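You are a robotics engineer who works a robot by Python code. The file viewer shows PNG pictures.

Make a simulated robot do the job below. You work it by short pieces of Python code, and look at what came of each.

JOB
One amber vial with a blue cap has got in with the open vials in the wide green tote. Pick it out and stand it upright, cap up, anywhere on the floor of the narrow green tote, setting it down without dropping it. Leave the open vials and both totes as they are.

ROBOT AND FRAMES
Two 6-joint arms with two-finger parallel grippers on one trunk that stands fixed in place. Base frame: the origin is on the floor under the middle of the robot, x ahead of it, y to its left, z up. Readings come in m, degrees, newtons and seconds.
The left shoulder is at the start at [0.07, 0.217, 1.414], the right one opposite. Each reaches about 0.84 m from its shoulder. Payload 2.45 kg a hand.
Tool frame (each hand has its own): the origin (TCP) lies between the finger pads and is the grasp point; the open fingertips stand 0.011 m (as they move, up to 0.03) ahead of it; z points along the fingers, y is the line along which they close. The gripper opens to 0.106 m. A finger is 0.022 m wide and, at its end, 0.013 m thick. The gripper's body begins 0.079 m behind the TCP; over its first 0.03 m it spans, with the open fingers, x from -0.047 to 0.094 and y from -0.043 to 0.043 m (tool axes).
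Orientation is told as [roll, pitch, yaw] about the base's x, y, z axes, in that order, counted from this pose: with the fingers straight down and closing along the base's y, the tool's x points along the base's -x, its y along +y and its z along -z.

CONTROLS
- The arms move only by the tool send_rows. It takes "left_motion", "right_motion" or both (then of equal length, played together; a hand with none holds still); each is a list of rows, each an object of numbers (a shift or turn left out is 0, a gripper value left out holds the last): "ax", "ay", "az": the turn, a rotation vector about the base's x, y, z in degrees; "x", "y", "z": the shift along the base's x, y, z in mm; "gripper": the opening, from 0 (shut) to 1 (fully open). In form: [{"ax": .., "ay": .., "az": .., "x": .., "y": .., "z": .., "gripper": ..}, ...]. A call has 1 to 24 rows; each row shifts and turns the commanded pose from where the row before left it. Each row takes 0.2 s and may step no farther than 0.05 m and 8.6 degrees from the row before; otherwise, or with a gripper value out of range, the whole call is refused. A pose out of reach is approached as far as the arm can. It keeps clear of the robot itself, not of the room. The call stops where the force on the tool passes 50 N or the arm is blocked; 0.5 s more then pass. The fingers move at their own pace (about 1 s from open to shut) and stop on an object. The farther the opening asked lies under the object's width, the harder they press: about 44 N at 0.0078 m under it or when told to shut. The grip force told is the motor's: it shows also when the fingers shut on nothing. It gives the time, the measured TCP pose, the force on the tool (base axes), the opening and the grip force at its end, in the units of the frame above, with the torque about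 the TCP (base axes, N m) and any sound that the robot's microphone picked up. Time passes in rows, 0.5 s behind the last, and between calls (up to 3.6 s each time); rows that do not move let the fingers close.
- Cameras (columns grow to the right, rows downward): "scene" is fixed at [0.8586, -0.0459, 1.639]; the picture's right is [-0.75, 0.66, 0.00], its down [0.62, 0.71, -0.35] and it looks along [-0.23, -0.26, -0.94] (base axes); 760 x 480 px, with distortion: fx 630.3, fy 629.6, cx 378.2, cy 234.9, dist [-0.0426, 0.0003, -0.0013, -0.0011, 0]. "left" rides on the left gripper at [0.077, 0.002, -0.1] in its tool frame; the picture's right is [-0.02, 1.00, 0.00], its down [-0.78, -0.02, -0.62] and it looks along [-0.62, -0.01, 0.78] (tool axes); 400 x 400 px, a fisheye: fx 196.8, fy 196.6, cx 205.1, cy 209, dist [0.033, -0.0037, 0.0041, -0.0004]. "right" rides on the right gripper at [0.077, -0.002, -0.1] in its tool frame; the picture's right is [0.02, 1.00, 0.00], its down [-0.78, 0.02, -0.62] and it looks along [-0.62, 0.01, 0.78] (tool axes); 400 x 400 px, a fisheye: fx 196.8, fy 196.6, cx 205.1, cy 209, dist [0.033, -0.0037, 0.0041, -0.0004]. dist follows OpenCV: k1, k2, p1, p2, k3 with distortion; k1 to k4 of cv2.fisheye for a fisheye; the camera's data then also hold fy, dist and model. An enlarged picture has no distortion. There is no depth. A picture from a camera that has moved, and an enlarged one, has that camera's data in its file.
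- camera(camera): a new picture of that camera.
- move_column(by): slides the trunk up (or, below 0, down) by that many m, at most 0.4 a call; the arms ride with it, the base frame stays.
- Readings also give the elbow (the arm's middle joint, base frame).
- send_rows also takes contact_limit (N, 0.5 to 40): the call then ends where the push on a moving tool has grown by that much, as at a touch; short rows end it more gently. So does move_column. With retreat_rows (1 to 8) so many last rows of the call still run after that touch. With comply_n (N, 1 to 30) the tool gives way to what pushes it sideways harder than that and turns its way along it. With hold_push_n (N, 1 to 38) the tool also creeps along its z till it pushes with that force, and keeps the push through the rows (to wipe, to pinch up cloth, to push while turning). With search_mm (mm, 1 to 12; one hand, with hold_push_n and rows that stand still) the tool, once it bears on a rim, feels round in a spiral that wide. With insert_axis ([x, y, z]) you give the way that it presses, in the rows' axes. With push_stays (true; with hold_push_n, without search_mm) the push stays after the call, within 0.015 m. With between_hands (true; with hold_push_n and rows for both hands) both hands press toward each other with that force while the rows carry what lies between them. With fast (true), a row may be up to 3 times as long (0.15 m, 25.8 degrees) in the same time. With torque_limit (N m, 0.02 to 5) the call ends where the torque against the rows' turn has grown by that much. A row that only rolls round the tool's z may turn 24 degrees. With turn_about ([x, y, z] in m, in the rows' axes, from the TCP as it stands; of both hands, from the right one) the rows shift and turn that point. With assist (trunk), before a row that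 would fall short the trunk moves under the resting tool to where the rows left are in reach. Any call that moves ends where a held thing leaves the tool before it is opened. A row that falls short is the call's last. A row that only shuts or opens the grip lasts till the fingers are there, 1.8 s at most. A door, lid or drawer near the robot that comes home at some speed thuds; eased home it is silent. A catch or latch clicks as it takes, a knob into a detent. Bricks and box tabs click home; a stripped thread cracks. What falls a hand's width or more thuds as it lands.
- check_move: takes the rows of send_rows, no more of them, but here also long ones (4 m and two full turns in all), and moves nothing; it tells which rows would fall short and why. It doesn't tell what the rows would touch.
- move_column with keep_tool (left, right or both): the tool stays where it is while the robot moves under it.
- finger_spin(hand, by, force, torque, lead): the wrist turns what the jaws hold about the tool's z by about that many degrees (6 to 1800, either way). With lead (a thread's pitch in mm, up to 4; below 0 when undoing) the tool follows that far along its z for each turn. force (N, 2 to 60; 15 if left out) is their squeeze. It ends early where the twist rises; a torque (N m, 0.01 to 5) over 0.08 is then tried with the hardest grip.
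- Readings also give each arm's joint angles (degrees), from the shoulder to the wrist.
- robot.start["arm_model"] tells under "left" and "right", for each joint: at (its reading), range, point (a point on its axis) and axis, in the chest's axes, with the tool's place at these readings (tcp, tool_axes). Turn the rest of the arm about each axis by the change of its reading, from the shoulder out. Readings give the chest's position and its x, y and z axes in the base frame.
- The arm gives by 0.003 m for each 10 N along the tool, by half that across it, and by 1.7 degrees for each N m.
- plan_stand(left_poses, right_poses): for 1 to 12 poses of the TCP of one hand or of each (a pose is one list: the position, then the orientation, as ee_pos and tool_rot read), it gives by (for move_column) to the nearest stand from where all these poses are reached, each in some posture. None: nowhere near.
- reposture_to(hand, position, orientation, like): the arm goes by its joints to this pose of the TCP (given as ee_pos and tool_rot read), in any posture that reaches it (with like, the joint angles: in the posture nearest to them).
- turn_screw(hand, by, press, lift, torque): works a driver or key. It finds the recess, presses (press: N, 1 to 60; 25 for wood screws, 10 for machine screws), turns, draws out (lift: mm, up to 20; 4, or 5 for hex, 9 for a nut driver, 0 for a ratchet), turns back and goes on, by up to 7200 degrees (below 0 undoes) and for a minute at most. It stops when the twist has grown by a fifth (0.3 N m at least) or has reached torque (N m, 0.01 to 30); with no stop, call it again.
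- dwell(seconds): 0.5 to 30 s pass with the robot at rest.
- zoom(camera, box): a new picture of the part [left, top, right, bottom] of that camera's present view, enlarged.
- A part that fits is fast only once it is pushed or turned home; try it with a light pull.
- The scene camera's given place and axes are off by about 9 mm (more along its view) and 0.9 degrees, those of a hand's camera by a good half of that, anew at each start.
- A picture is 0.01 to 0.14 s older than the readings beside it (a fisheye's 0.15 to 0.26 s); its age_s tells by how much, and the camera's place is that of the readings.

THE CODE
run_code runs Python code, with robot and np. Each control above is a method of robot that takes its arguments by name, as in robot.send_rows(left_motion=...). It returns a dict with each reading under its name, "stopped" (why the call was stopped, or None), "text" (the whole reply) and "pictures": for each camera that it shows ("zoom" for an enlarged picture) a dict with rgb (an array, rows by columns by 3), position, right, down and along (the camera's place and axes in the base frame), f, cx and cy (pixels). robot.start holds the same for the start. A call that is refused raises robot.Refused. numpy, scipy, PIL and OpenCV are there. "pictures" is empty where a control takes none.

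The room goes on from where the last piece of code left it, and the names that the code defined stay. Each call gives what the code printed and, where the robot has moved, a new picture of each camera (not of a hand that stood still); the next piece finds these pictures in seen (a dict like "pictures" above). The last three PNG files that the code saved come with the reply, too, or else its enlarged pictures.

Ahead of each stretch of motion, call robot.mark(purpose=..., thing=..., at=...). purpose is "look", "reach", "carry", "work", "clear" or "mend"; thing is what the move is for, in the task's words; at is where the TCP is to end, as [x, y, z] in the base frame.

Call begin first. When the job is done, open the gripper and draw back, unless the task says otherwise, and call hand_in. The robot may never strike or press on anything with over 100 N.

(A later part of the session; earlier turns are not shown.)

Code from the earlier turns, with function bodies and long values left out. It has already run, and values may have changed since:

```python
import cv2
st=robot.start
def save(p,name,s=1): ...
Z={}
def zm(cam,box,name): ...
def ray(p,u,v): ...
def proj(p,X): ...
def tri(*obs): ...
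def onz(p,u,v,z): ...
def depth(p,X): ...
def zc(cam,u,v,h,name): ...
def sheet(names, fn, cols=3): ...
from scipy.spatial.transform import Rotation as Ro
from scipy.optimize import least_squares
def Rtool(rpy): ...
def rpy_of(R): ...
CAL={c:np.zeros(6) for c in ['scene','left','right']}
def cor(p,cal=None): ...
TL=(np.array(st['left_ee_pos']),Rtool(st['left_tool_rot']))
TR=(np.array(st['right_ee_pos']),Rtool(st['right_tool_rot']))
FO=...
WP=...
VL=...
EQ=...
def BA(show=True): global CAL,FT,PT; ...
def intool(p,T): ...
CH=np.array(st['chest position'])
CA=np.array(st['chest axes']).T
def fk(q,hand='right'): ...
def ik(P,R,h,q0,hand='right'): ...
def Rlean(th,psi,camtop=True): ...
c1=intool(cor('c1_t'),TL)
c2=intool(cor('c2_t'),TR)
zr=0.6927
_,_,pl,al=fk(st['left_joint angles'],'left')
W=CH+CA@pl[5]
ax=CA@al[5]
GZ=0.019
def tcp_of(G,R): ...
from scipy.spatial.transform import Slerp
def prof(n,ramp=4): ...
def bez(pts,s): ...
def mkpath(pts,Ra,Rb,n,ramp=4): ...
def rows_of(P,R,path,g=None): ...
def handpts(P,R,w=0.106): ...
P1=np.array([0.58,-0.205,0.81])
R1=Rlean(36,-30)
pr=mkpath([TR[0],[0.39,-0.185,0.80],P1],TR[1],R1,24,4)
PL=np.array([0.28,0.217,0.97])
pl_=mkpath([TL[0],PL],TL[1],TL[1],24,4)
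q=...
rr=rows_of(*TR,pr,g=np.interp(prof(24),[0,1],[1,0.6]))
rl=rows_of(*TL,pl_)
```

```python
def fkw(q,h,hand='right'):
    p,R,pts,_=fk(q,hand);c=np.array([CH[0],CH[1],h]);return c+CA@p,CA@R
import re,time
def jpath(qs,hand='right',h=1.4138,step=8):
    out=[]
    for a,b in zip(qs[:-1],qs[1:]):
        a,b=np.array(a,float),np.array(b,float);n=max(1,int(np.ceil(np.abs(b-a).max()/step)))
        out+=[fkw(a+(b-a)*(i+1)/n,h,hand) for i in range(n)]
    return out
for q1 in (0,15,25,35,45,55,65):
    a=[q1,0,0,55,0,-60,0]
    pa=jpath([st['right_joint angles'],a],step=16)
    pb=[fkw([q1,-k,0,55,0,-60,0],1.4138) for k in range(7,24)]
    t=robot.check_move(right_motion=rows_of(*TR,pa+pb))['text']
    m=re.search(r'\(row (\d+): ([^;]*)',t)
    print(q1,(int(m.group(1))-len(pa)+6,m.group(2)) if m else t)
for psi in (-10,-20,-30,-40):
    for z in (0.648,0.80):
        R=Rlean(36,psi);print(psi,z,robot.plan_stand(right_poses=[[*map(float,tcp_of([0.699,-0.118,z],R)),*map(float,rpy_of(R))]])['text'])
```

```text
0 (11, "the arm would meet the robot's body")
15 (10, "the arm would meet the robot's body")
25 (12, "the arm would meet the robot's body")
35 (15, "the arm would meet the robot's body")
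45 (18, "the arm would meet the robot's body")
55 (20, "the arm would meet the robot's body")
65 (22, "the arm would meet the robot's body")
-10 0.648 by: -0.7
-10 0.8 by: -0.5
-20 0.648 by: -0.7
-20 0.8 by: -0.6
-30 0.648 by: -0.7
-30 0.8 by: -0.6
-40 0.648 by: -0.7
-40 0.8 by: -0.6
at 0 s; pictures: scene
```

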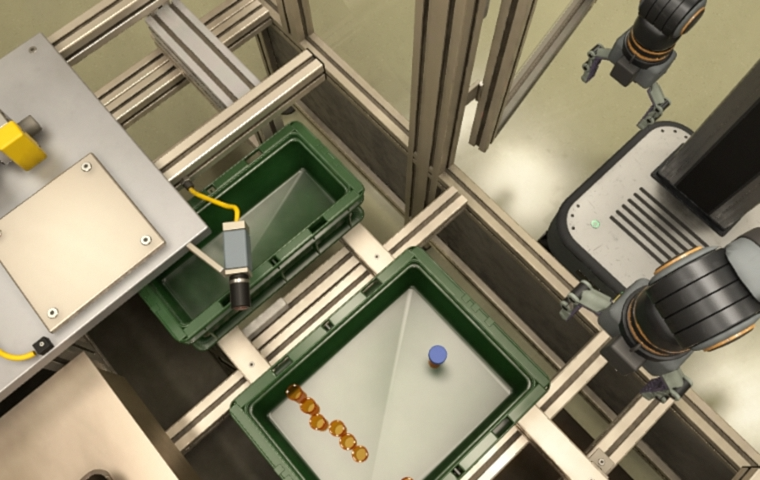

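```python
def marg(q): return q[1]+np.interp(q[0],[-30,0,15,25,35,45,55,65,80],[10,10,9,11,14,17,19,21,22])
for th in (32,36):
  for h in (1.08,1.11,1.14,1.17):
    for psi in (-10,-20,-30):
        R=Rlean(th,psi);o=[]
        for G in ([0.699,-0.118,0.648],[0.699,-0.118,0.685],[0.70,-0.19,0.80]):
            q,e,pts=ik(tcp_of(G,R),R,h,[40,-10,0,40,-30,-60,-140]);o.append(f"el{q[3]:.0f} roll{q[6]:.0f} m{marg(q):.1f} e{e:.0f}")
        print(th,h,psi,o)
    R=Rlean(th,-72);q,e,pts=ik(tcp_of([0.692,-0.466,0.80],R),R,h,[50,10,0,40,-30,-60,-120]);print('   over narrow',q.round(0),round(e,1),pts[3].round(3),pts[5].round(3))
```

```text
32 1.08 -10 ['el59 roll-161 m-0.6 e0', 'el65 roll-163 m-1.4 e0', 'el79 roll-170 m8.1 e0']
32 1.08 -20 ['el54 roll-147 m-1.7 e0', 'el61 roll-150 m-2.7 e0', 'el77 roll-160 m5.7 e0']
32 1.08 -30 ['el47 roll-133 m-1.8 e0', 'el54 roll-137 m-3.0 e0', 'el73 roll-150 m4.2 e0']
   over narrow [  61.   13.    0.   40.  -21.  -85. -120.] 0.0 [ 0.338 -0.285  0.965] [ 0.653 -0.347  1.   ]
32 1.11 -10 ['el53 roll-158 m0.4 e0', 'el60 roll-161 m-0.7 e0', 'el78 roll-169 m7.6 e0']
32 1.11 -20 ['el47 roll-144 m-0.5 e0', 'el56 roll-148 m-1.9 e0', 'el75 roll-159 m5.3 e0']
32 1.11 -30 ['el39 roll-129 m-0.3 e0', 'el49 roll-134 m-2.0 e0', 'el71 roll-148 m3.8 e0']
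   over narrow [  60.   13.    0.   36.  -21.  -81. -118.] 0.0 [ 0.336 -0.284  0.991] [ 0.653 -0.347  1.   ]
32 1.14 -10 ['el45 roll-156 m1.7 e0', 'el54 roll-159 m0.1 e0', 'el75 roll-169 m7.3 e0']
32 1.14 -20 ['el38 roll-140 m1.1 e0', 'el49 roll-145 m-0.8 e0', 'el72 roll-158 m5.0 e0']
32 1.14 -30 ['el25 roll-123 m1.9 e0', 'el41 roll-130 m-0.7 e0', 'el68 roll-147 m3.7 e0']
   over narrow [  60.   13.    0.   31.  -22.  -76. -116.] 0.0 [ 0.337 -0.282  1.022] [ 0.653 -0.347  1.   ]
32 1.17 -10 ['el33 roll-152 m3.6 e0', 'el47 roll-156 m1.4 e0', 'el72 roll-168 m7.1 e0']
32 1.17 -20 ['el21 roll-132 m3.9 e0', 'el41 roll-141 m0.7 e0', 'el69 roll-157 m5.0 e0']
32 1.17 -30 ['el11 roll-115 m3.9 e8', 'el29 roll-125 m1.3 e0', 'el65 roll-145 m3.7 e0']
   over narrow [  64.   12.    0.   19.  -24.  -69. -112.] 0.0 [ 0.344 -0.28   1.068] [ 0.653 -0.347  1.   ]
36 1.08 -10 ['el62 roll-160 m-2.3 e0', 'el68 roll-163 m-3.3 e0', 'el83 roll-170 m6.4 e0']
36 1.08 -20 ['el57 roll-146 m-3.6 e0', 'el64 roll-149 m-4.8 e0', 'el80 roll-160 m3.6 e0']
36 1.08 -30 ['el50 roll-132 m-3.8 e0', 'el57 roll-136 m-5.1 e0', 'el76 roll-150 m1.8 e0']
   over narrow [  58.   12.    0.   44.  -25.  -85. -119.] 0.0 [ 0.332 -0.28   0.951] [ 0.649 -0.334  0.991]
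36 1.11 -10 ['el56 roll-158 m-1.3 e0', 'el63 roll-161 m-2.5 e0', 'el81 roll-170 m5.9 e0']
36 1.11 -20 ['el51 roll-143 m-2.4 e0', 'el59 roll-147 m-3.9 e0', 'el78 roll-159 m3.2 e0']
36 1.11 -30 ['el42 roll-127 m-2.3 e0', 'el51 roll-132 m-4.1 e0', 'el74 roll-148 m1.5 e0']
   over narrow [  57.   12.    0.   40.  -25.  -81. -117.] 0.0 [ 0.331 -0.279  0.977] [ 0.649 -0.334  0.991]
36 1.14 -10 ['el48 roll-155 m0.0 e0', 'el58 roll-158 m-1.6 e0', 'el79 roll-169 m5.6 e0']
36 1.14 -20 ['el42 roll-138 m-0.8 e0', 'el52 roll-144 m-2.7 e0', 'el76 roll-158 m3.0 e0']
36 1.14 -30 ['el30 roll-120 m0.0 e0', 'el44 roll-128 m-2.7 e0', 'el71 roll-146 m1.4 e0']
   over narrow [  57.   12.    0.   35.  -26.  -76. -114.] 0.0 [ 0.331 -0.277  1.007] [ 0.649 -0.334  0.991]
36 1.17 -10 ['el38 roll-150 m1.9 e0', 'el50 roll-156 m-0.3 e0', 'el75 roll-168 m5.5 e0']
36 1.17 -20 ['el28 roll-131 m1.8 e0', 'el44 roll-139 m-1.2 e0', 'el72 roll-156 m3.1 e0']
36 1.17 -30 ['el11 roll-109 m2.9 e5', 'el33 roll-122 m-0.6 e0', 'el68 roll-144 m1.6 e0']
   over narrow [  59.   11.    0.   26.  -28.  -70. -111.] 0.0 [ 0.336 -0.275  1.045] [ 0.649 -0.334  0.991]
at 0 s; pictures: none, as the robot has not moved
```

```python
print('left beam end',tri((cor('S'),744,467),(cor('L'),1043/3,262/3)))
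TH=33;HP=1.17;DROP=1.4138-HP
RG=Rlean(TH,-12)
Ppre=tcp_of([0.70,-0.125,0.705],RG)
qpre,e,pts=ik(Ppre,RG,HP,[40,-10,0,40,-30,-60,-140]);print(qpre.round(1),e,marg(qpre))
P1=Ppre+[0,0,DROP]
# roll about the tool axis while the lean grows forward
def Rmix(s):
    Rl=Rlean(TH*s,-12*s**2,camtop=False)
    return Rl@Ro.from_euler('z',-180*s,degrees=True).as_matrix()
base=mkpath([TR[0],[0.50,-0.19,0.86],[0.60,-0.185,0.93],P1],TR[1],TR[1],24,2)
pr=[(p,Rmix(s)) for (p,_),s in zip(base,prof(24,2))]
print(np.abs(pr[-1][1]-RG).max())
PL=np.array([0.28,0.217,0.98])
pl_=mkpath([TL[0],[0.57,0.16,0.98],PL],TL[1],TL[1],24,2)
q=st['right_joint angles'];ql=st['left_joint angles']
for (p,r),(p2,r2) in zip(pr,pl_):
    q,e,pts=ik(p,r,1.414,q);H=handpts(p,r);i=H[:,1].argmin();ql,e2,_=ik(p2,r2,1.414,ql,'left')
    print(p.round(3),q.round(0),round(e,1),round(marg(q),1),'miny',H[i].round(3),'| L',p2.round(3),round(marg(ql),1))
rr=rows_of(*TR,pr,g=np.interp(prof(24),[0,1],[1,0.6]));rl=rows_of(*TL,pl_)
print(max(np.linalg.norm([r['ax'],r['ay'],r['az']]) for r in rr))
print(robot.check_move(left_motion=rl,right_motion=rr)['text'])
```

```text
left beam end (array([0.5162, 0.2789, 0.7329]), [0.0018, 0.0018])
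[  34.1  -13.2    0.    52.4  -23.8  -56.6 -155.8] 1.8386536085153527e-13 0.5523369999127663
1.1102230246251565e-16
[ 0.228 -0.21   0.763] [-30.  -1.   0.  95.  -1. -64.  -4.] 0.0 8.7 miny [ 0.22  -0.285  0.752] | L [0.602 0.036 0.949] -0.2
[ 0.249 -0.208  0.771] [-28.  -2.   0.  96.  -1. -65. -12.] 0.0 8.4 miny [ 0.253 -0.284  0.76 ] | L [0.596 0.051 0.953] -0.6
[ 0.271 -0.207  0.779] [-26.  -2.   0.  96.  -2. -66. -20.] 0.0 8.1 miny [ 0.285 -0.282  0.769] | L [0.588 0.066 0.956] -1.1
[ 0.292 -0.205  0.787] [-24.  -2.   0.  96.  -2. -67. -27.] 0.0 7.8 miny [ 0.316 -0.278  0.778] | L [0.578 0.08  0.959] -1.5
[ 0.314 -0.204  0.795] [-22.  -3.   0.  96.  -2. -68. -35.] 0.0 7.5 miny [ 0.234 -0.277  0.872] | L [0.567 0.093 0.962] -1.9
[ 0.335 -0.202  0.803] [-19.  -3.   0.  96.  -3. -68. -43.] 0.0 7.2 miny [ 0.263 -0.284  0.879] | L [0.555 0.105 0.965] -2.3
[ 0.356 -0.2    0.812] [-17.  -3.   0.  95.  -3. -69. -50.] 0.0 6.8 miny [ 0.294 -0.289  0.888] | L [0.542 0.116 0.967] -2.7
[ 0.377 -0.199  0.821] [-15.  -4.   0.  94.  -4. -69. -58.] 0.0 6.5 miny [ 0.325 -0.293  0.898] | L [0.529 0.127 0.969] -2.8
[ 0.399 -0.197  0.829] [-12.  -4.   0.  94.  -4. -69. -65.] 0.0 6.1 miny [ 0.357 -0.295  0.908] | L [0.514 0.136 0.971] -2.9
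[ 0.42  -0.195  0.838] [ -9.  -4.   0.  92.  -5. -70. -72.] 0.0 5.8 miny [ 0.388 -0.296  0.919] | L [0.5   0.145 0.972] -2.9
[ 0.441 -0.193  0.847] [ -7.  -5.   0.  91.  -5. -70. -80.] 0.0 5.4 miny [ 0.42  -0.294  0.931] | L [0.484 0.153 0.974] -2.5
[ 0.462 -0.191  0.857] [ -4.  -5.   0.  90.  -6. -70. -87.] 0.0 5.0 miny [ 0.451 -0.29   0.944] | L [0.469 0.16  0.975] -1.8
[ 0.482 -0.188  0.866] [ -1.  -5.   0.  88.  -7. -69. -94.] 0.0 4.6 miny [ 0.444 -0.288  0.945] | L [0.453 0.167 0.976] -1.0
[ 0.503 -0.186  0.876] [   2.   -6.    0.   86.   -7.  -69. -101.] 0.0 4.0 miny [ 0.475 -0.286  0.959] | L [0.437 0.174 0.977] -0.3
[ 0.524 -0.183  0.886] [   5.   -6.    0.   84.   -8.  -69. -108.] 0.0 3.3 miny [ 0.505 -0.281  0.973] | L [0.421 0.18  0.977] 0.6
[ 0.544 -0.179  0.896] [   8.   -7.    0.   82.   -9.  -68. -114.] 0.0 2.5 miny [ 0.535 -0.275  0.987] | L [0.405 0.185 0.978] 1.3
[ 0.564 -0.175  0.906] [  11.   -8.    0.   80.  -11.  -67. -121.] 0.0 1.7 miny [ 0.564 -0.266  1.002] | L [0.389 0.19  0.979] 2.0
[ 0.584 -0.17   0.916] [  14.   -8.    0.   77.  -12.  -66. -127.] 0.0 0.8 miny [ 0.592 -0.255  1.018] | L [0.372 0.195 0.979] 2.8
[ 0.604 -0.164  0.925] [  17.   -9.    0.   74.  -14.  -65. -133.] 0.0 0.5 miny [ 0.619 -0.241  1.033] | L [0.355 0.2   0.979] 3.8
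[ 0.624 -0.158  0.935] [  21.  -10.    0.   70.  -15.  -64. -139.] 0.0 0.3 miny [ 0.598 -0.227  0.914] | L [0.339 0.204 0.98 ] 4.8
[ 0.643 -0.149  0.944] [  24.  -11.    0.   66.  -17.  -62. -145.] 0.0 0.1 miny [ 0.625 -0.222  0.928] | L [0.322 0.208 0.98 ] 6.0
[ 0.662 -0.14   0.953] [  28.  -12.    0.   61.  -20.  -60. -150.] 0.0 0.2 miny [ 0.651 -0.215  0.942] | L [0.305 0.212 0.98 ] 7.4
[ 0.681 -0.129  0.961] [  32.  -13.    0.   56.  -22.  -58. -154.] 0.0 0.4 miny [ 0.678 -0.205  0.956] | L [0.288 0.215 0.98 ] 9.0
[ 0.69  -0.123  0.965] [  34.  -13.    0.   52.  -24.  -57. -156.] 0.0 0.6 miny [ 0.69  -0.2    0.962] | L [0.28  0.217 0.98 ] 9.9
7.91171165523797
left hand would fall short: row 2, 3, 4, 5, 6, 7, 8, 9, 10, 11, 12, 13, 14, 15, 16, 17, 18, 19, 20, 21, 22, 23, 24 (row 2: the arm would meet the robot's body; short by 0.004 m and 0.0 degrees; another posture of the arm reaches the last pose; with assist the robot looks for a place from which the rows are in reach)
at 0 s; pictures: scene
```

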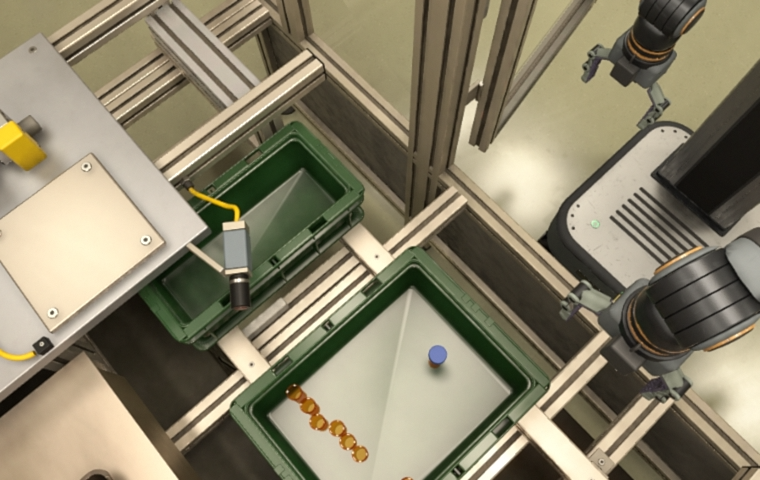

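```python
pl_=mkpath([TL[0],[0.60,0.205,0.95],PL],TL[1],TL[1],24,2)
rl=rows_of(*TL,pl_)
t=robot.check_move(left_motion=rl,right_motion=rr)['text'];print(t)
def show(r):
    print({k:v for k,v in r.items() if k not in('pictures','text','arm_model')})
if 'short' not in t:
    robot.mark(purpose='reach',thing='amber vial with a blue cap',at=[float(v) for v in P1])
    r=robot.send_rows(left_motion=rl,right_motion=rr);print(r['text']);r1=r
```

```text
every row is in reach
t: 6.3
left_ee_pos: [0.2782, 0.2194, 0.9801]
left_tool_rot: [0.0, 0.1, 0.0]
left_wrist_force: [-0.3, 0.0, 0.0]
left_wrist_torque: [0.04, 0.03, -0.01]
left_gripper_width: 0.1062
left_gripper_force: 0.1
left_joint angles: [-27.5, 1.7, 0.0, 133.8, 1.5, -106.3, 1.2]
left_elbow: [-0.04, 0.2287, 1.1379]
right_ee_pos: [0.6897, -0.1225, 0.9639]
right_tool_rot: [0.0, 33.0, 168.1]
right_wrist_force: [-0.1, -0.2, -0.3]
right_wrist_torque: [0.01, -0.03, 0.03]
right_gripper_width: 0.0641
right_gripper_force: 0.0
right_joint angles: [33.4, -13.3, 0.0, 53.9, -23.7, -57.2, -156.3]
right_elbow: [0.2538, -0.1488, 1.1873]
left joints allow a turn about the tool's z of: [170.0, -170.0]
right joints allow a turn about the tool's z of: [320.0, -10.0]
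trunk travel left (down, up): [-0.887, 0.053]
chest position: [0.0036, -0.0003, 1.4149]
chest axes: [[1.0, 0.0, -0.0023], [0.0, 1.0, -0.0004], [0.0023, 0.0004, 1.0]]
at 6 s; pictures: scene, right, left
```

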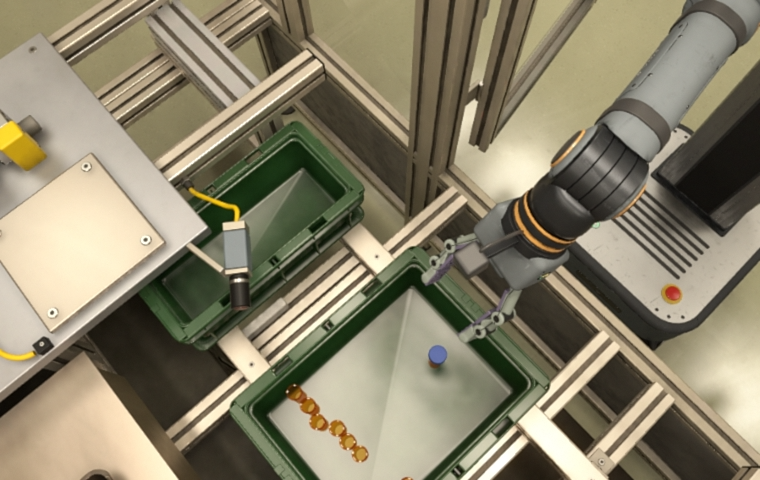

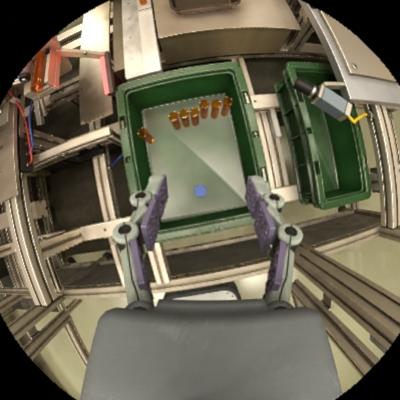

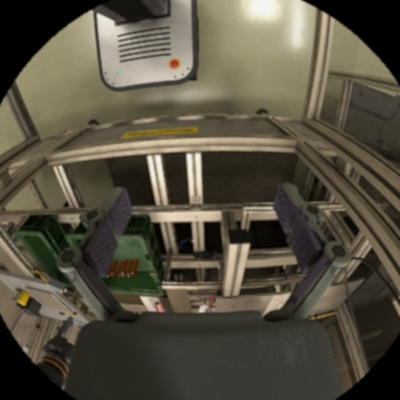

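```python
Z['R1']=dict(seen['right'],cam='right');Z['L1']=dict(seen['left'],cam='left');Z['S1']=dict(seen['scene'],cam='scene')
T1=(np.array(r1['right_ee_pos']),Rtool(r1['right_tool_rot']))
for k in PT: print(k,proj(cor('R1'),PT[k]).round(1),proj(cor('L1'),PT[k]).round(1))
zc('right',200,190,20,'d1');zc('right',335,180,40,'d2');zc('right',330,105,50,'d3');zc('right',310,290,45,'d4');zc('right',255,195,30,'d5');zc('left',35,135,35,'d6')
sheet(['d1','d2','d3','d4','d5','d6'],'D.png')
zc('scene',445,262,28,'e1');zc('scene',488,320,28,'e2');zc('scene',700,50,50,'e3');zc('right',140,215,45,'e4');zc('right',272,215,45,'e5');zc('scene',500,250,50,'e6')
sheet(['e1','e2','e3','e4','e5','e6'],'E.png')
save(Z['R1'],'r1.png',3)
```

```text
cap [200.5 192. ] [112.4 246.4]
bot [200.8 191.6] [119.  230.4]
led [223.4 302.4] [118.6  71.8]
sc1 [235.1 300.8] [105.9  73.4]
sc3 [227.6 293.5] [113.9  83.7]
brk [113.8 241. ] [196.  200.9]
bolt [355.5  66.9] [ 50.4 295.8]
bolt2 [394.8  75.2] [ 29.2 290.5]
slotA [318.1 169.2] [ 51.8 251.2]
slotB [365.6 162.6] [ 26.8 248.4]
slotC [309.5 131.6] [ 62.7 265. ]
slotD [358.7 129.2] [ 37.4 261.5]
slotW [264.5 175.6] [ 78.1 253.7]
postF [293.1 266.7] [ 45.6 157. ]
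postB [292.3 255.8] [ 49.3 166.6]
doorB [288.3 284.6] [ 43.2 145.1]
doorB2 [296.8 279.7] [ 38.4 146.4]
railE [283.9 260.2] [ 53.9 167.1]
railE2 [272.  262.9] [ 62.1 166. ]
at 6 s; pictures: D.png, E.png, r1.png
```

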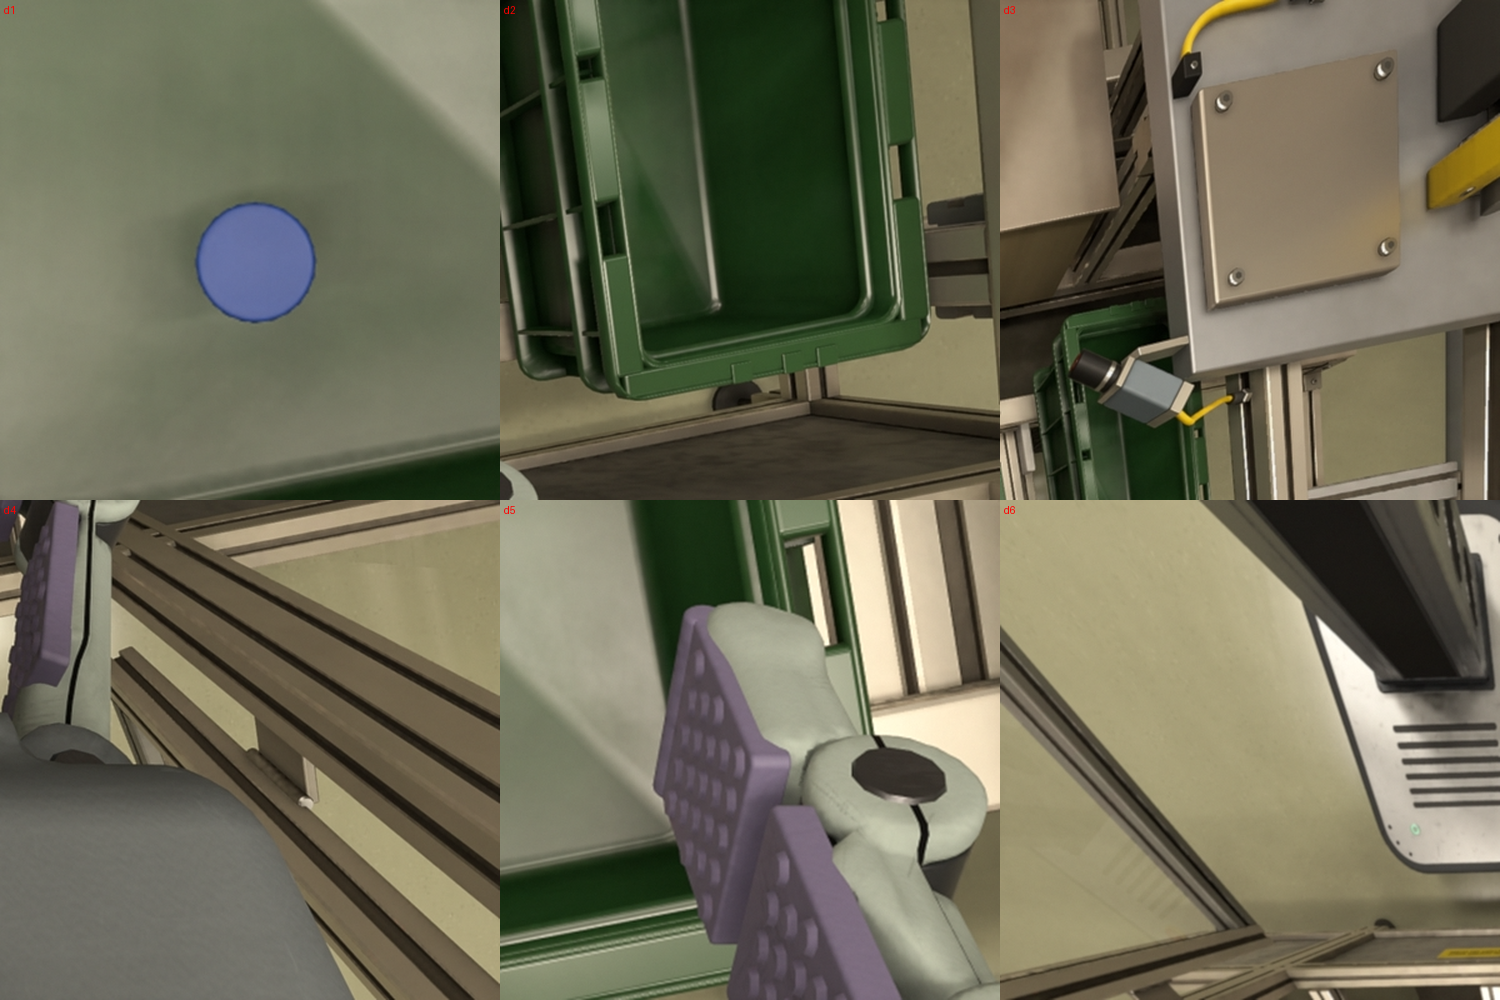

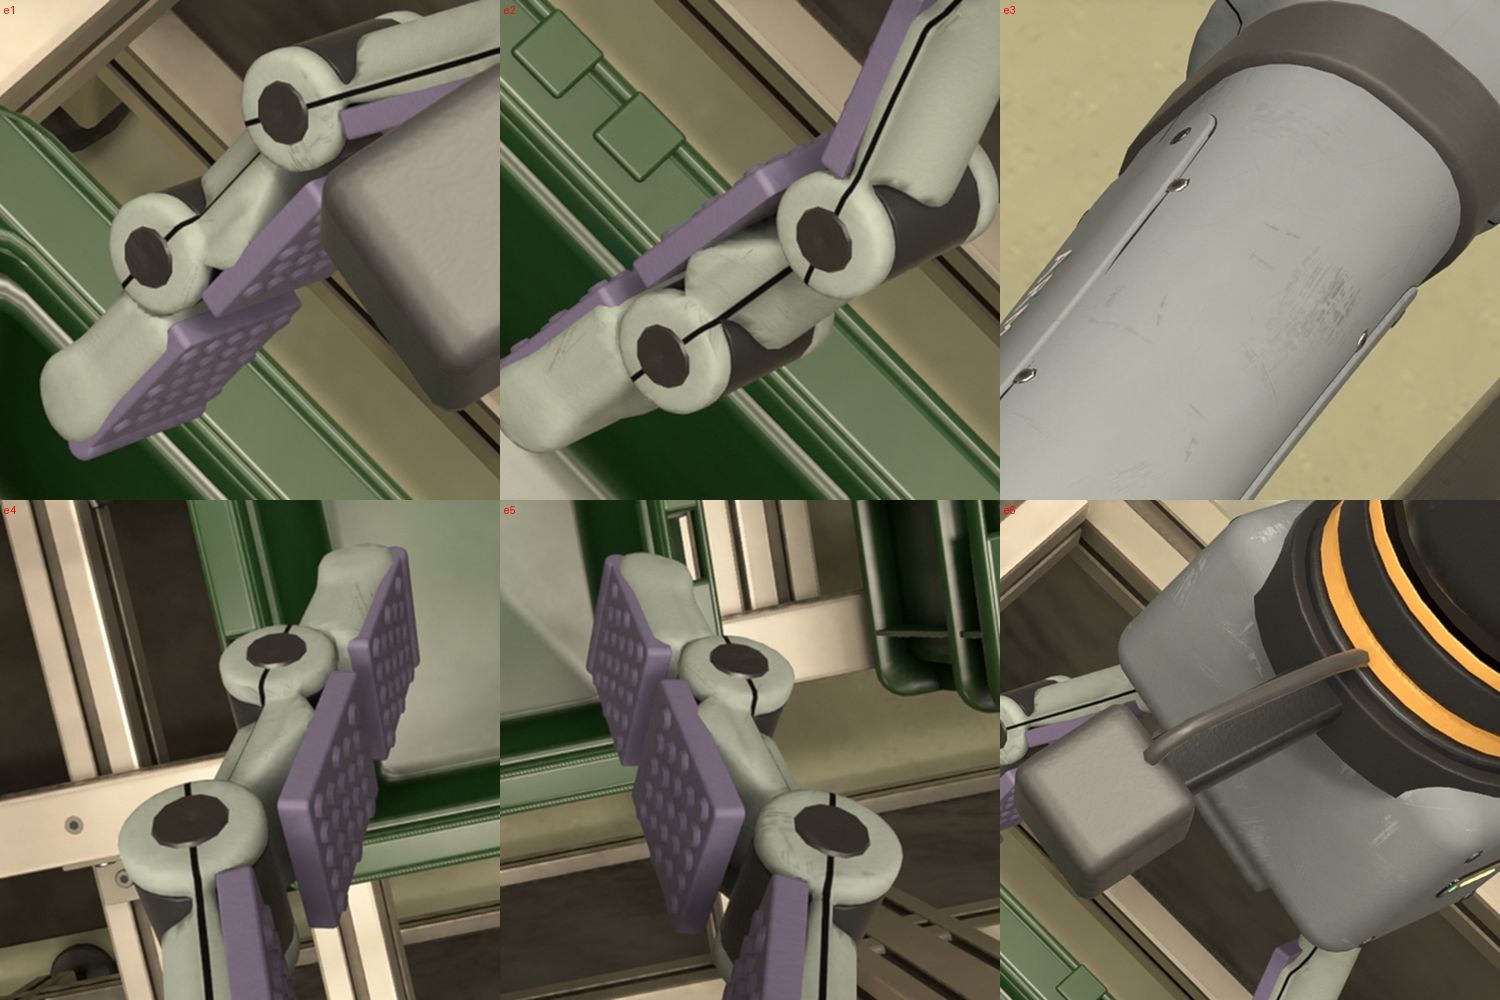

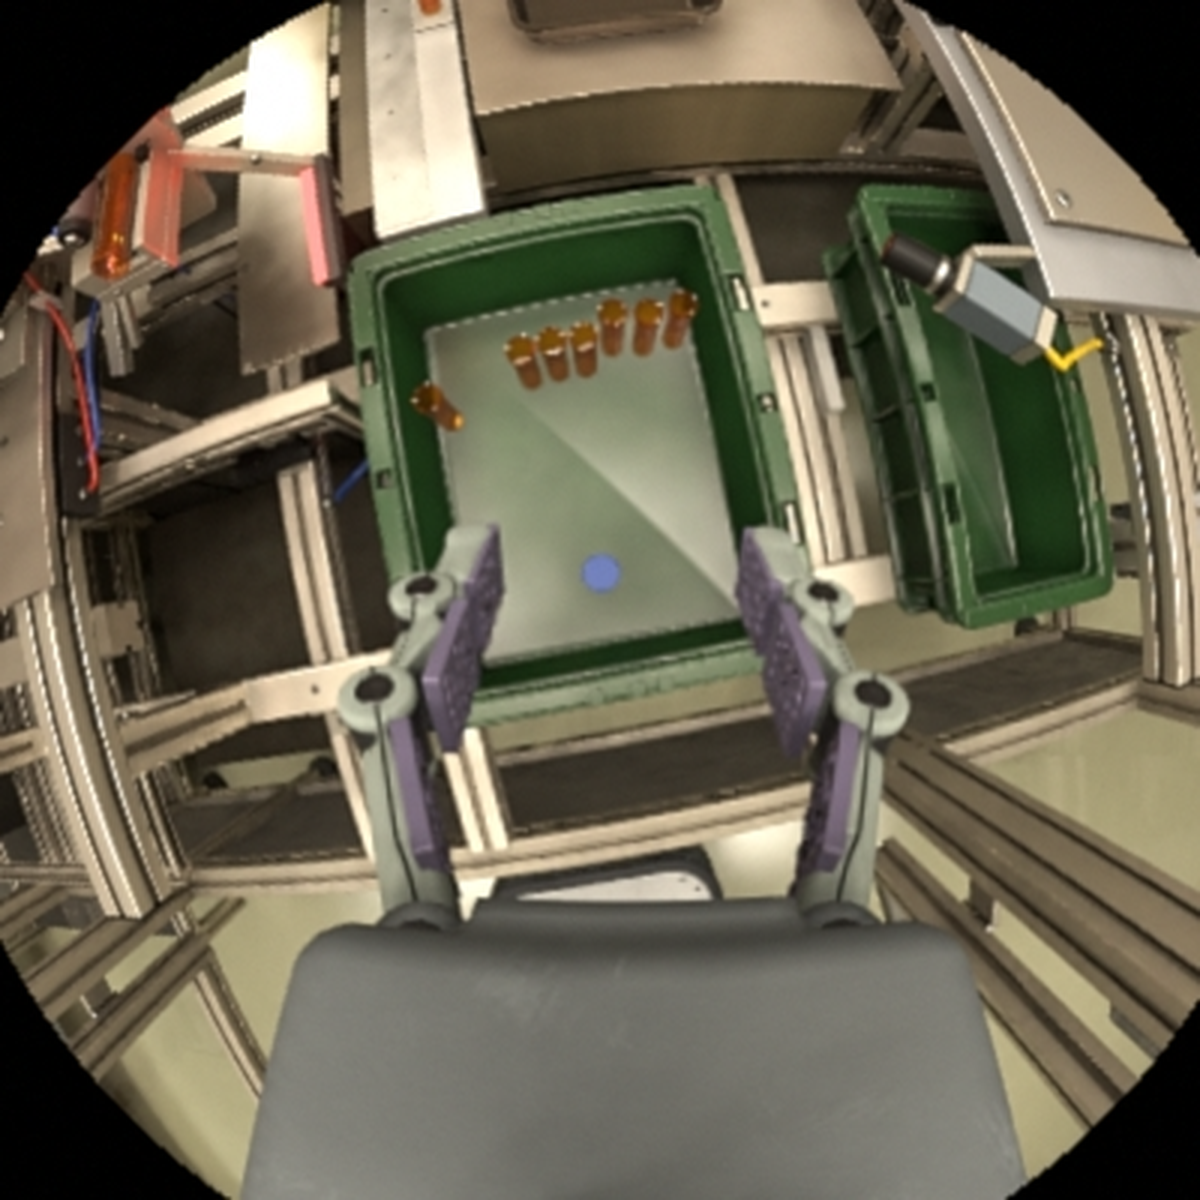

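```python
F0=[[.013,.063,-.018],[.015,.066,-.047],[.011,.053,.011],[.012,.044,-.006],[.012,.045,-.038],[.011,.032,.024]]
FPRI=[(2,0,.011),(2,1,.053),(2,2,.011),(5,0,.011),(5,1,.032)]
FO+=[('e1_t',148,258,T1,3,1,1),('e1_t',283,113,T1,4,1,1),('e1_t',86,460,T1,5,1,1),('e2_t',663,356,T1,3,1,-1),('e2_t',824,239,T1,4,1,-1),
('e4_t',276,650,T1,3,1,-1),('e4_t',190,819,T1,4,1,-1),('e4_t',406,548,T1,5,1,-1),('e5_t',739,659,T1,3,1,1),('e5_t',833,829,T1,4,1,1),('e5_t',607,556,T1,5,1,1)]
WP['cap'].append(('d1_t',256,262.5));WP['bolt'].append(('d3_t',1236,276));WP['bolt2'].append(('d3_t',1387,246))
WP['slotA'].append(('d2_t',611,230));WP['slotB'].append(('d2_t',902,171));WP['slotC'].append(('d2_t',589,67));WP['slotW'].append(('d5_t',812,593))
WP['brk'].append(('e4_t',124,879))
WP['hinge']=[('sp',703/2,324/2),('d4_t',306,802)]
WP['doorB2'].append(('d4_t',131,648))
WP['nfloor']=[('c4_t',268,930),('d2_t',716,306)]
WP['nrimA']=[('c5_t',846,711),('d2_t',641,371)];WP['nrimB']=[('c4_t',212,640),('d2_t',903,319)]
WP['nrimC']=[('c5_t',630,897),('d2_t',627,254)]
WP['led'].append(('d6_t',1415,829))
WP['cablebend']=[('sn',347,192),('d3_t',1190,422)];WP['plate']=[('sn',297,229),('d3_t',1195,372)]
EQ+=[('nrimA','nrimB',2,.001),('nrimA','nrimC',2,.001)]
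def BA(show=True):
    global CAL,PT,FT
    names=list(WP);nf=3*len(F0)+18
    x0=np.r_[np.zeros(18),np.ravel(F0),np.concatenate([tri(*[(cor(o[0]),o[1],o[2]) for o in WP[n]])[0] for n in names])]
    def un(x): return dict(scene=x[:6],left=x[6:12],right=x[12:18]),x[18:nf].reshape(-1,3),dict(zip(names,x[nf:].reshape(-1,3)))
    loc={}
    def lray(n,u,v):
        k=(n,u,v)
        if k not in loc:
            p=Z[n];M=np.array([p['right'],p['down'],p['along']]).T;loc[k]=(M,np.linalg.solve(M,ray(p,u,v)[1]))
        return loc[k]
    def res(x,lab=None):
        cal,F,P=un(x);r=[];RC={c:Ro.from_rotvec(cal[c][3:]).as_matrix() for c in cal}
        def rr(n,u,v):
            M,d=lray(n,u,v);c=Z[n]['cam'];return Z[n]['position']+M@cal[c][:3],M@RC[c]@d
        def ob(n,u,v,X,s0,l):
            o,d=rr(n,u,v);w=X-o;D=w@d;e=w-D*d;s=np.hypot(s0,D*(0.0007 if Z[n]['cam']=='scene' else 0.002))
            if lab is not None: lab.append((l,n,round(float(np.linalg.norm(e)*1000),1)))
            return e/s
        for c in cal:
            k=1 if c=='scene' else .55
            r+= [cal[c][:3]/(np.array([.005,.005,.008])*k),cal[c][3:]/np.radians(.6*k)]
        for f,i,v in FPRI: r.append([(F[f,i]-v)/.001])
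        r.append([(F[0,0]-F[3,0])/.0003,(F[1,0]-F[4,0])/.0003,(F[0,1]-F[3,1]-.021)/.0005])
        for n,u,v,T,f,sx,sy in FO: r.append(ob(n,u,v,T[0]+T[1]@(F[f]*[sx,sy,1]),.0004,f))
        for k in names:
            for o in WP[k]: r.append(ob(*o,P[k],.0004,k))
        for n,a,b,c,d in VL:
            nn=np.cross(rr(n,a,b)[1],rr(n,c,d)[1]);r.append([nn[2]/np.linalg.norm(nn)/.003])
        for a,b,i,s in EQ: r.append([(P[a][i]-P[b][i])/s])
        return np.concatenate(r)
    s=least_squares(res,x0,loss='soft_l1',x_scale=0.01,max_nfev=40);CAL,FT,PT=un(s.x);lab=[];res(s.x,lab)
    C=np.sqrt(np.diag(np.linalg.inv(s.jac.T@s.jac)))
    if show:
        for c in CAL: print(c,(CAL[c][:3]*1000).round(1),np.degrees(CAL[c][3:]).round(2))
        print(FT.round(4))
        for i,k in enumerate(names): print(k,PT[k].round(4),(C[nf+3*i:nf+3+3*i]*1000).round(1))
        print([l for l in lab if l[2]>1.2],s.cost)
BA()
print('cap dia',119/Z['d1_t']['f']*depth(cor('d1_t'),PT['cap']-[0,0,.002]),148.5/Z['sv']['f']*depth(cor('sv'),PT['cap']))
_,_,pq,aq=fk(r1['right_joint angles']);pw=np.array(r1['chest position'])+pq@CA.T
for i in (3,4,5): print(i,pw[i],proj(cor('S1'),pw[i]).round(1),'mm/px',depth(cor('S1'),pw[i])/630*1000)
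zm('scene',[560,0,760,200],'arm');save(Z['arm'],'arm.png',1.5)
```

```text
scene [-2.3  7.2  4. ] [ 0.04 -0.76  1.24]
left [ 0.3  0.7 -6.1] [-0.1   0.54  0.3 ]
right [ -1.9   0.2 -12.5] [-0.18  0.14  0.15]
[[ 0.0136  0.065  -0.0238]
 [ 0.0136  0.0657 -0.0554]
 [ 0.0111  0.0534  0.0084]
 [ 0.0137  0.0442 -0.0073]
 [ 0.0137  0.0452 -0.0389]
 [ 0.0124  0.0322  0.0231]]
cap [ 0.6994 -0.1172  0.6576] [0.8 0.6 2.9]
bot [ 0.6993 -0.1172  0.5751] [0.9 0.6 3.5]
led [ 0.1455 -0.1176  0.2509] [1.2 1.  3.9]
sc1 [ 0.1408 -0.1761  0.2506] [1.4 1.  4.3]
sc3 [ 0.1919 -0.146   0.2506] [1.3 1.  4.3]
brk [0.6018 0.1862 0.5301] [1.  1.7 4.5]
bolt [ 0.9177 -0.5033  0.7979] [1.4 1.9 2.3]
bolt2 [ 0.918  -0.6621  0.7974] [1.4 2.6 2.5]
slotA [ 0.7037 -0.393   0.6967] [1.  1.5 2.4]
slotB [ 0.7031 -0.5575  0.6971] [1.2 1.9 2.4]
slotC [ 0.7934 -0.3913  0.6967] [1.1 1.4 2.4]
slotD [ 0.793  -0.557   0.6968] [1.3 2.  2.5]
slotW [ 0.7091 -0.2584  0.6936] [0.9 1.1 2.7]
postF [ 0.3893 -0.3789  0.5092] [1.7 1.8 4.1]
postB [ 0.4307 -0.379   0.5092] [1.5 1.8 4.1]
doorB [ 0.3364 -0.3485  0.5294] [2.4 2.1 5.2]
doorB2 [ 0.3395 -0.3864  0.5197] [2.3 2.1 4.8]
railE [ 0.4293 -0.3419  0.522 ] [1.1 1.1 2.1]
railE2 [ 0.4303 -0.2998  0.5216] [0.9 1.  2.1]
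hinge [ 0.3415 -0.3898  0.7272] [3.5 2.5 5.3]
nfloor [ 0.6352 -0.5371  0.5822] [1.7 3.8 6.6]
nrimA [ 0.6216 -0.399   0.6977] [1.2 1.9 3.6]
nrimB [ 0.6215 -0.5507  0.6977] [1.3 2.6 3.6]
nrimC [ 0.6881 -0.3981  0.6979] [1.1 1.9 3.7]
cablebend [ 0.7905 -0.4669  0.7731] [1.1 2.2 3.3]
plate [ 0.8417 -0.4631  0.7852] [1.6 2.7 4. ]
[('slotA', 'ln', 1.4), ('slotD', 'ln', 2.0), ('railE', 'sp', 1.4), ('railE', 'lp', 2.2), ('plate', 'd3_t', 3.6)] 46.46988638677481
cap dia 0.02843764620161044 0.02895917108464094
3 [ 0.2546 -0.1477  1.1899] [791.  -87.2] mm/px 0.9160028277623046
4 [ 0.355  -0.1283  1.1574] [729.1   5. ] mm/px 0.9210357050253887
5 [ 0.5721 -0.0986  1.1499] [600.7 170. ] mm/px 0.8438232423979378
arm {'position': array([ 0.8586, -0.0459,  1.639 ]), 'right': array([-0.7521,  0.659 ,  0.    ]), 'down': array([ 0.6179,  0.7052, -0.3476]), 'along': array([-0.2291, -0.2615, -0.9376]), 'f': 1471.5, 'cx': -183.4, 'cy': 560.7, 'age_s': 0.096, 'rgb': (479, 760, 3)}
at 6 s; pictures: arm.png
```

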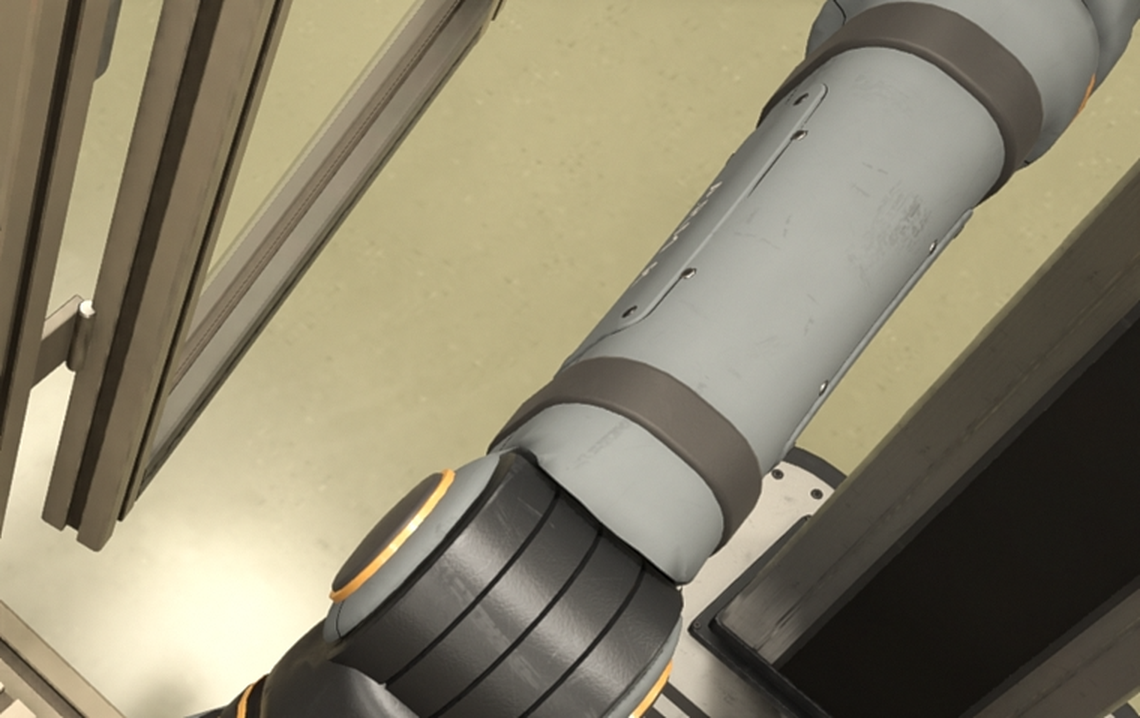

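```python
robot.mark(purpose='reach',thing='amber vial with a blue cap',at=[float(v) for v in Ppre])
r2=robot.move_column(by=-0.245);print(r2['text'])
T2=(np.array(r2['right_ee_pos']),Rtool(r2['right_tool_rot']))
```

```text
t: 10.0
left_ee_pos: [0.2772, 0.2187, 0.7375]
left_tool_rot: [0.0, 0.2, 0.0]
left_wrist_force: [-0.3, -0.1, 0.0]
left_wrist_torque: [-0.05, 0.0, 0.02]
left_gripper_width: 0.1062
left_gripper_force: 0.1
left_joint angles: [-27.5, 1.3, 0.0, 133.8, 1.1, -106.4, 0.9]
left_elbow: [-0.0426, 0.2211, 0.8927]
right_ee_pos: [0.6891, -0.1233, 0.7212]
right_tool_rot: [0.0, 33.0, 168.1]
right_wrist_force: [0.9, 0.4, 0.0]
right_wrist_torque: [-0.05, 0.01, 0.01]
right_gripper_width: 0.0641
right_gripper_force: 0.0
right_joint angles: [33.4, -13.3, 0.0, 53.9, -23.7, -57.2, -156.3]
right_elbow: [0.254, -0.1478, 0.9421]
trunk travel left (down, up): [-0.642, 0.298]
chest position: [0.0025, 0.0012, 1.1698]
chest axes: [[1.0, 0.0, -0.0022], [0.0, 1.0, -0.0004], [0.0022, 0.0004, 1.0]]
at 10 s; pictures: scene, right, left
```

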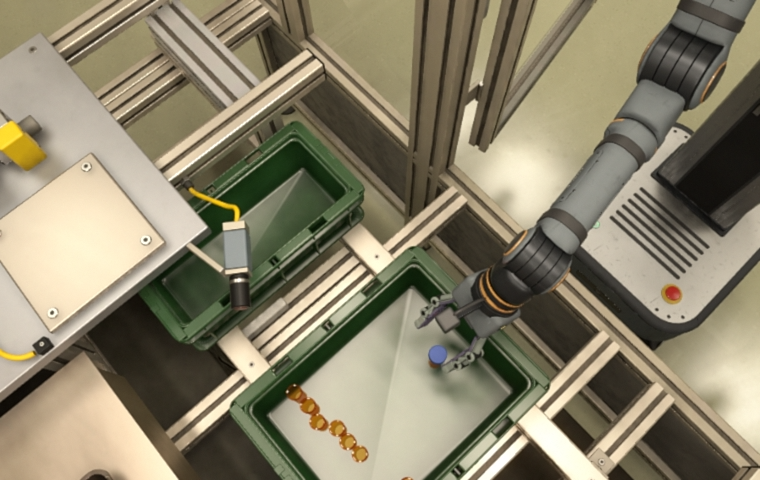

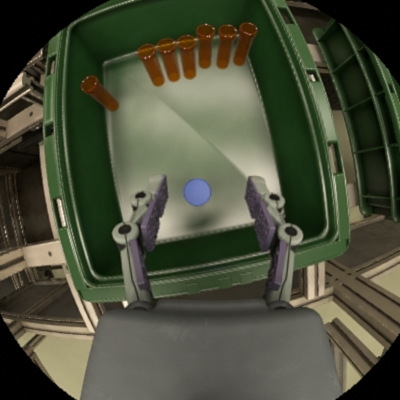

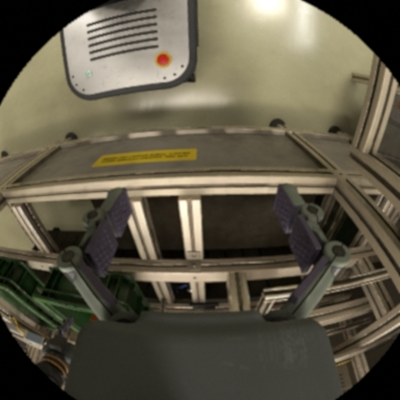

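```python
Z['R2']=dict(seen['right'],cam='right');Z['L2']=dict(seen['left'],cam='left');Z['S2']=dict(seen['scene'],cam='scene')
zc('right',198,192,22,'f1');zc('scene',450,335,45,'f2');zc('scene',685,60,60,'f3');zc('right',335,200,60,'f4');zc('left',75,325,35,'f5');zc('right',320,60,50,'f6')
sheet(['f1','f2','f3','f4','f5','f6'],'F.png')
def capfit(n):
    p=Z[n];a=np.asarray(p['rgb']).astype(float);m=(a[...,2]-a[...,1]>8).astype(np.uint8)
    cs,_=cv2.findContours(m,cv2.RETR_EXTERNAL,cv2.CHAIN_APPROX_NONE);c=max(cs,key=cv2.contourArea)
    e=cv2.fitEllipse(c);return c[:,0,:],e
for n in ('d1','f1'):
    c,e=capfit(n);print(n,e,Z[n]['f'])
    for z in (.64,.65,.66,.67,.68):
        q=cor(n);X=np.array([onz(q,u,v,z) for u,v in c]);A=np.c_[2*X[:,:2],np.ones(len(X))];s=np.linalg.lstsq(A,(X[:,:2]**2).sum(1),rcond=None)[0]
        print(z,s[:2],2*np.sqrt(s[2]+s[0]**2+s[1]**2)*(1+1/np.mean(e[1])))
```

```text
d1 ((204.1537322998047, 209.45089721679688), (95.32666015625, 95.50304412841797), 149.81617736816406) 1492.2
0.64 [ 0.6995 -0.1171] 0.029725122632505502
0.65 [ 0.6996 -0.1172] 0.02908586195192058
0.66 [ 0.6996 -0.1174] 0.028448554536013384
0.67 [ 0.6997 -0.1175] 0.02780816260760537
0.68 [ 0.6997 -0.1176] 0.027162629088906518
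f1 ((195.3456268310547, 204.1289825439453), (209.2330780029297, 210.43588256835938), 150.73313903808594) 1492.2
0.64 [ 0.6982 -0.116 ] 0.030879380866052103
0.65 [ 0.6983 -0.1163] 0.029469653772493942
0.66 [ 0.6984 -0.1166] 0.02806926526141335
0.67 [ 0.6984 -0.1168] 0.02666418568311318
0.68 [ 0.6985 -0.1171] 0.025260392973578582
at 10 s; pictures: F.png
```

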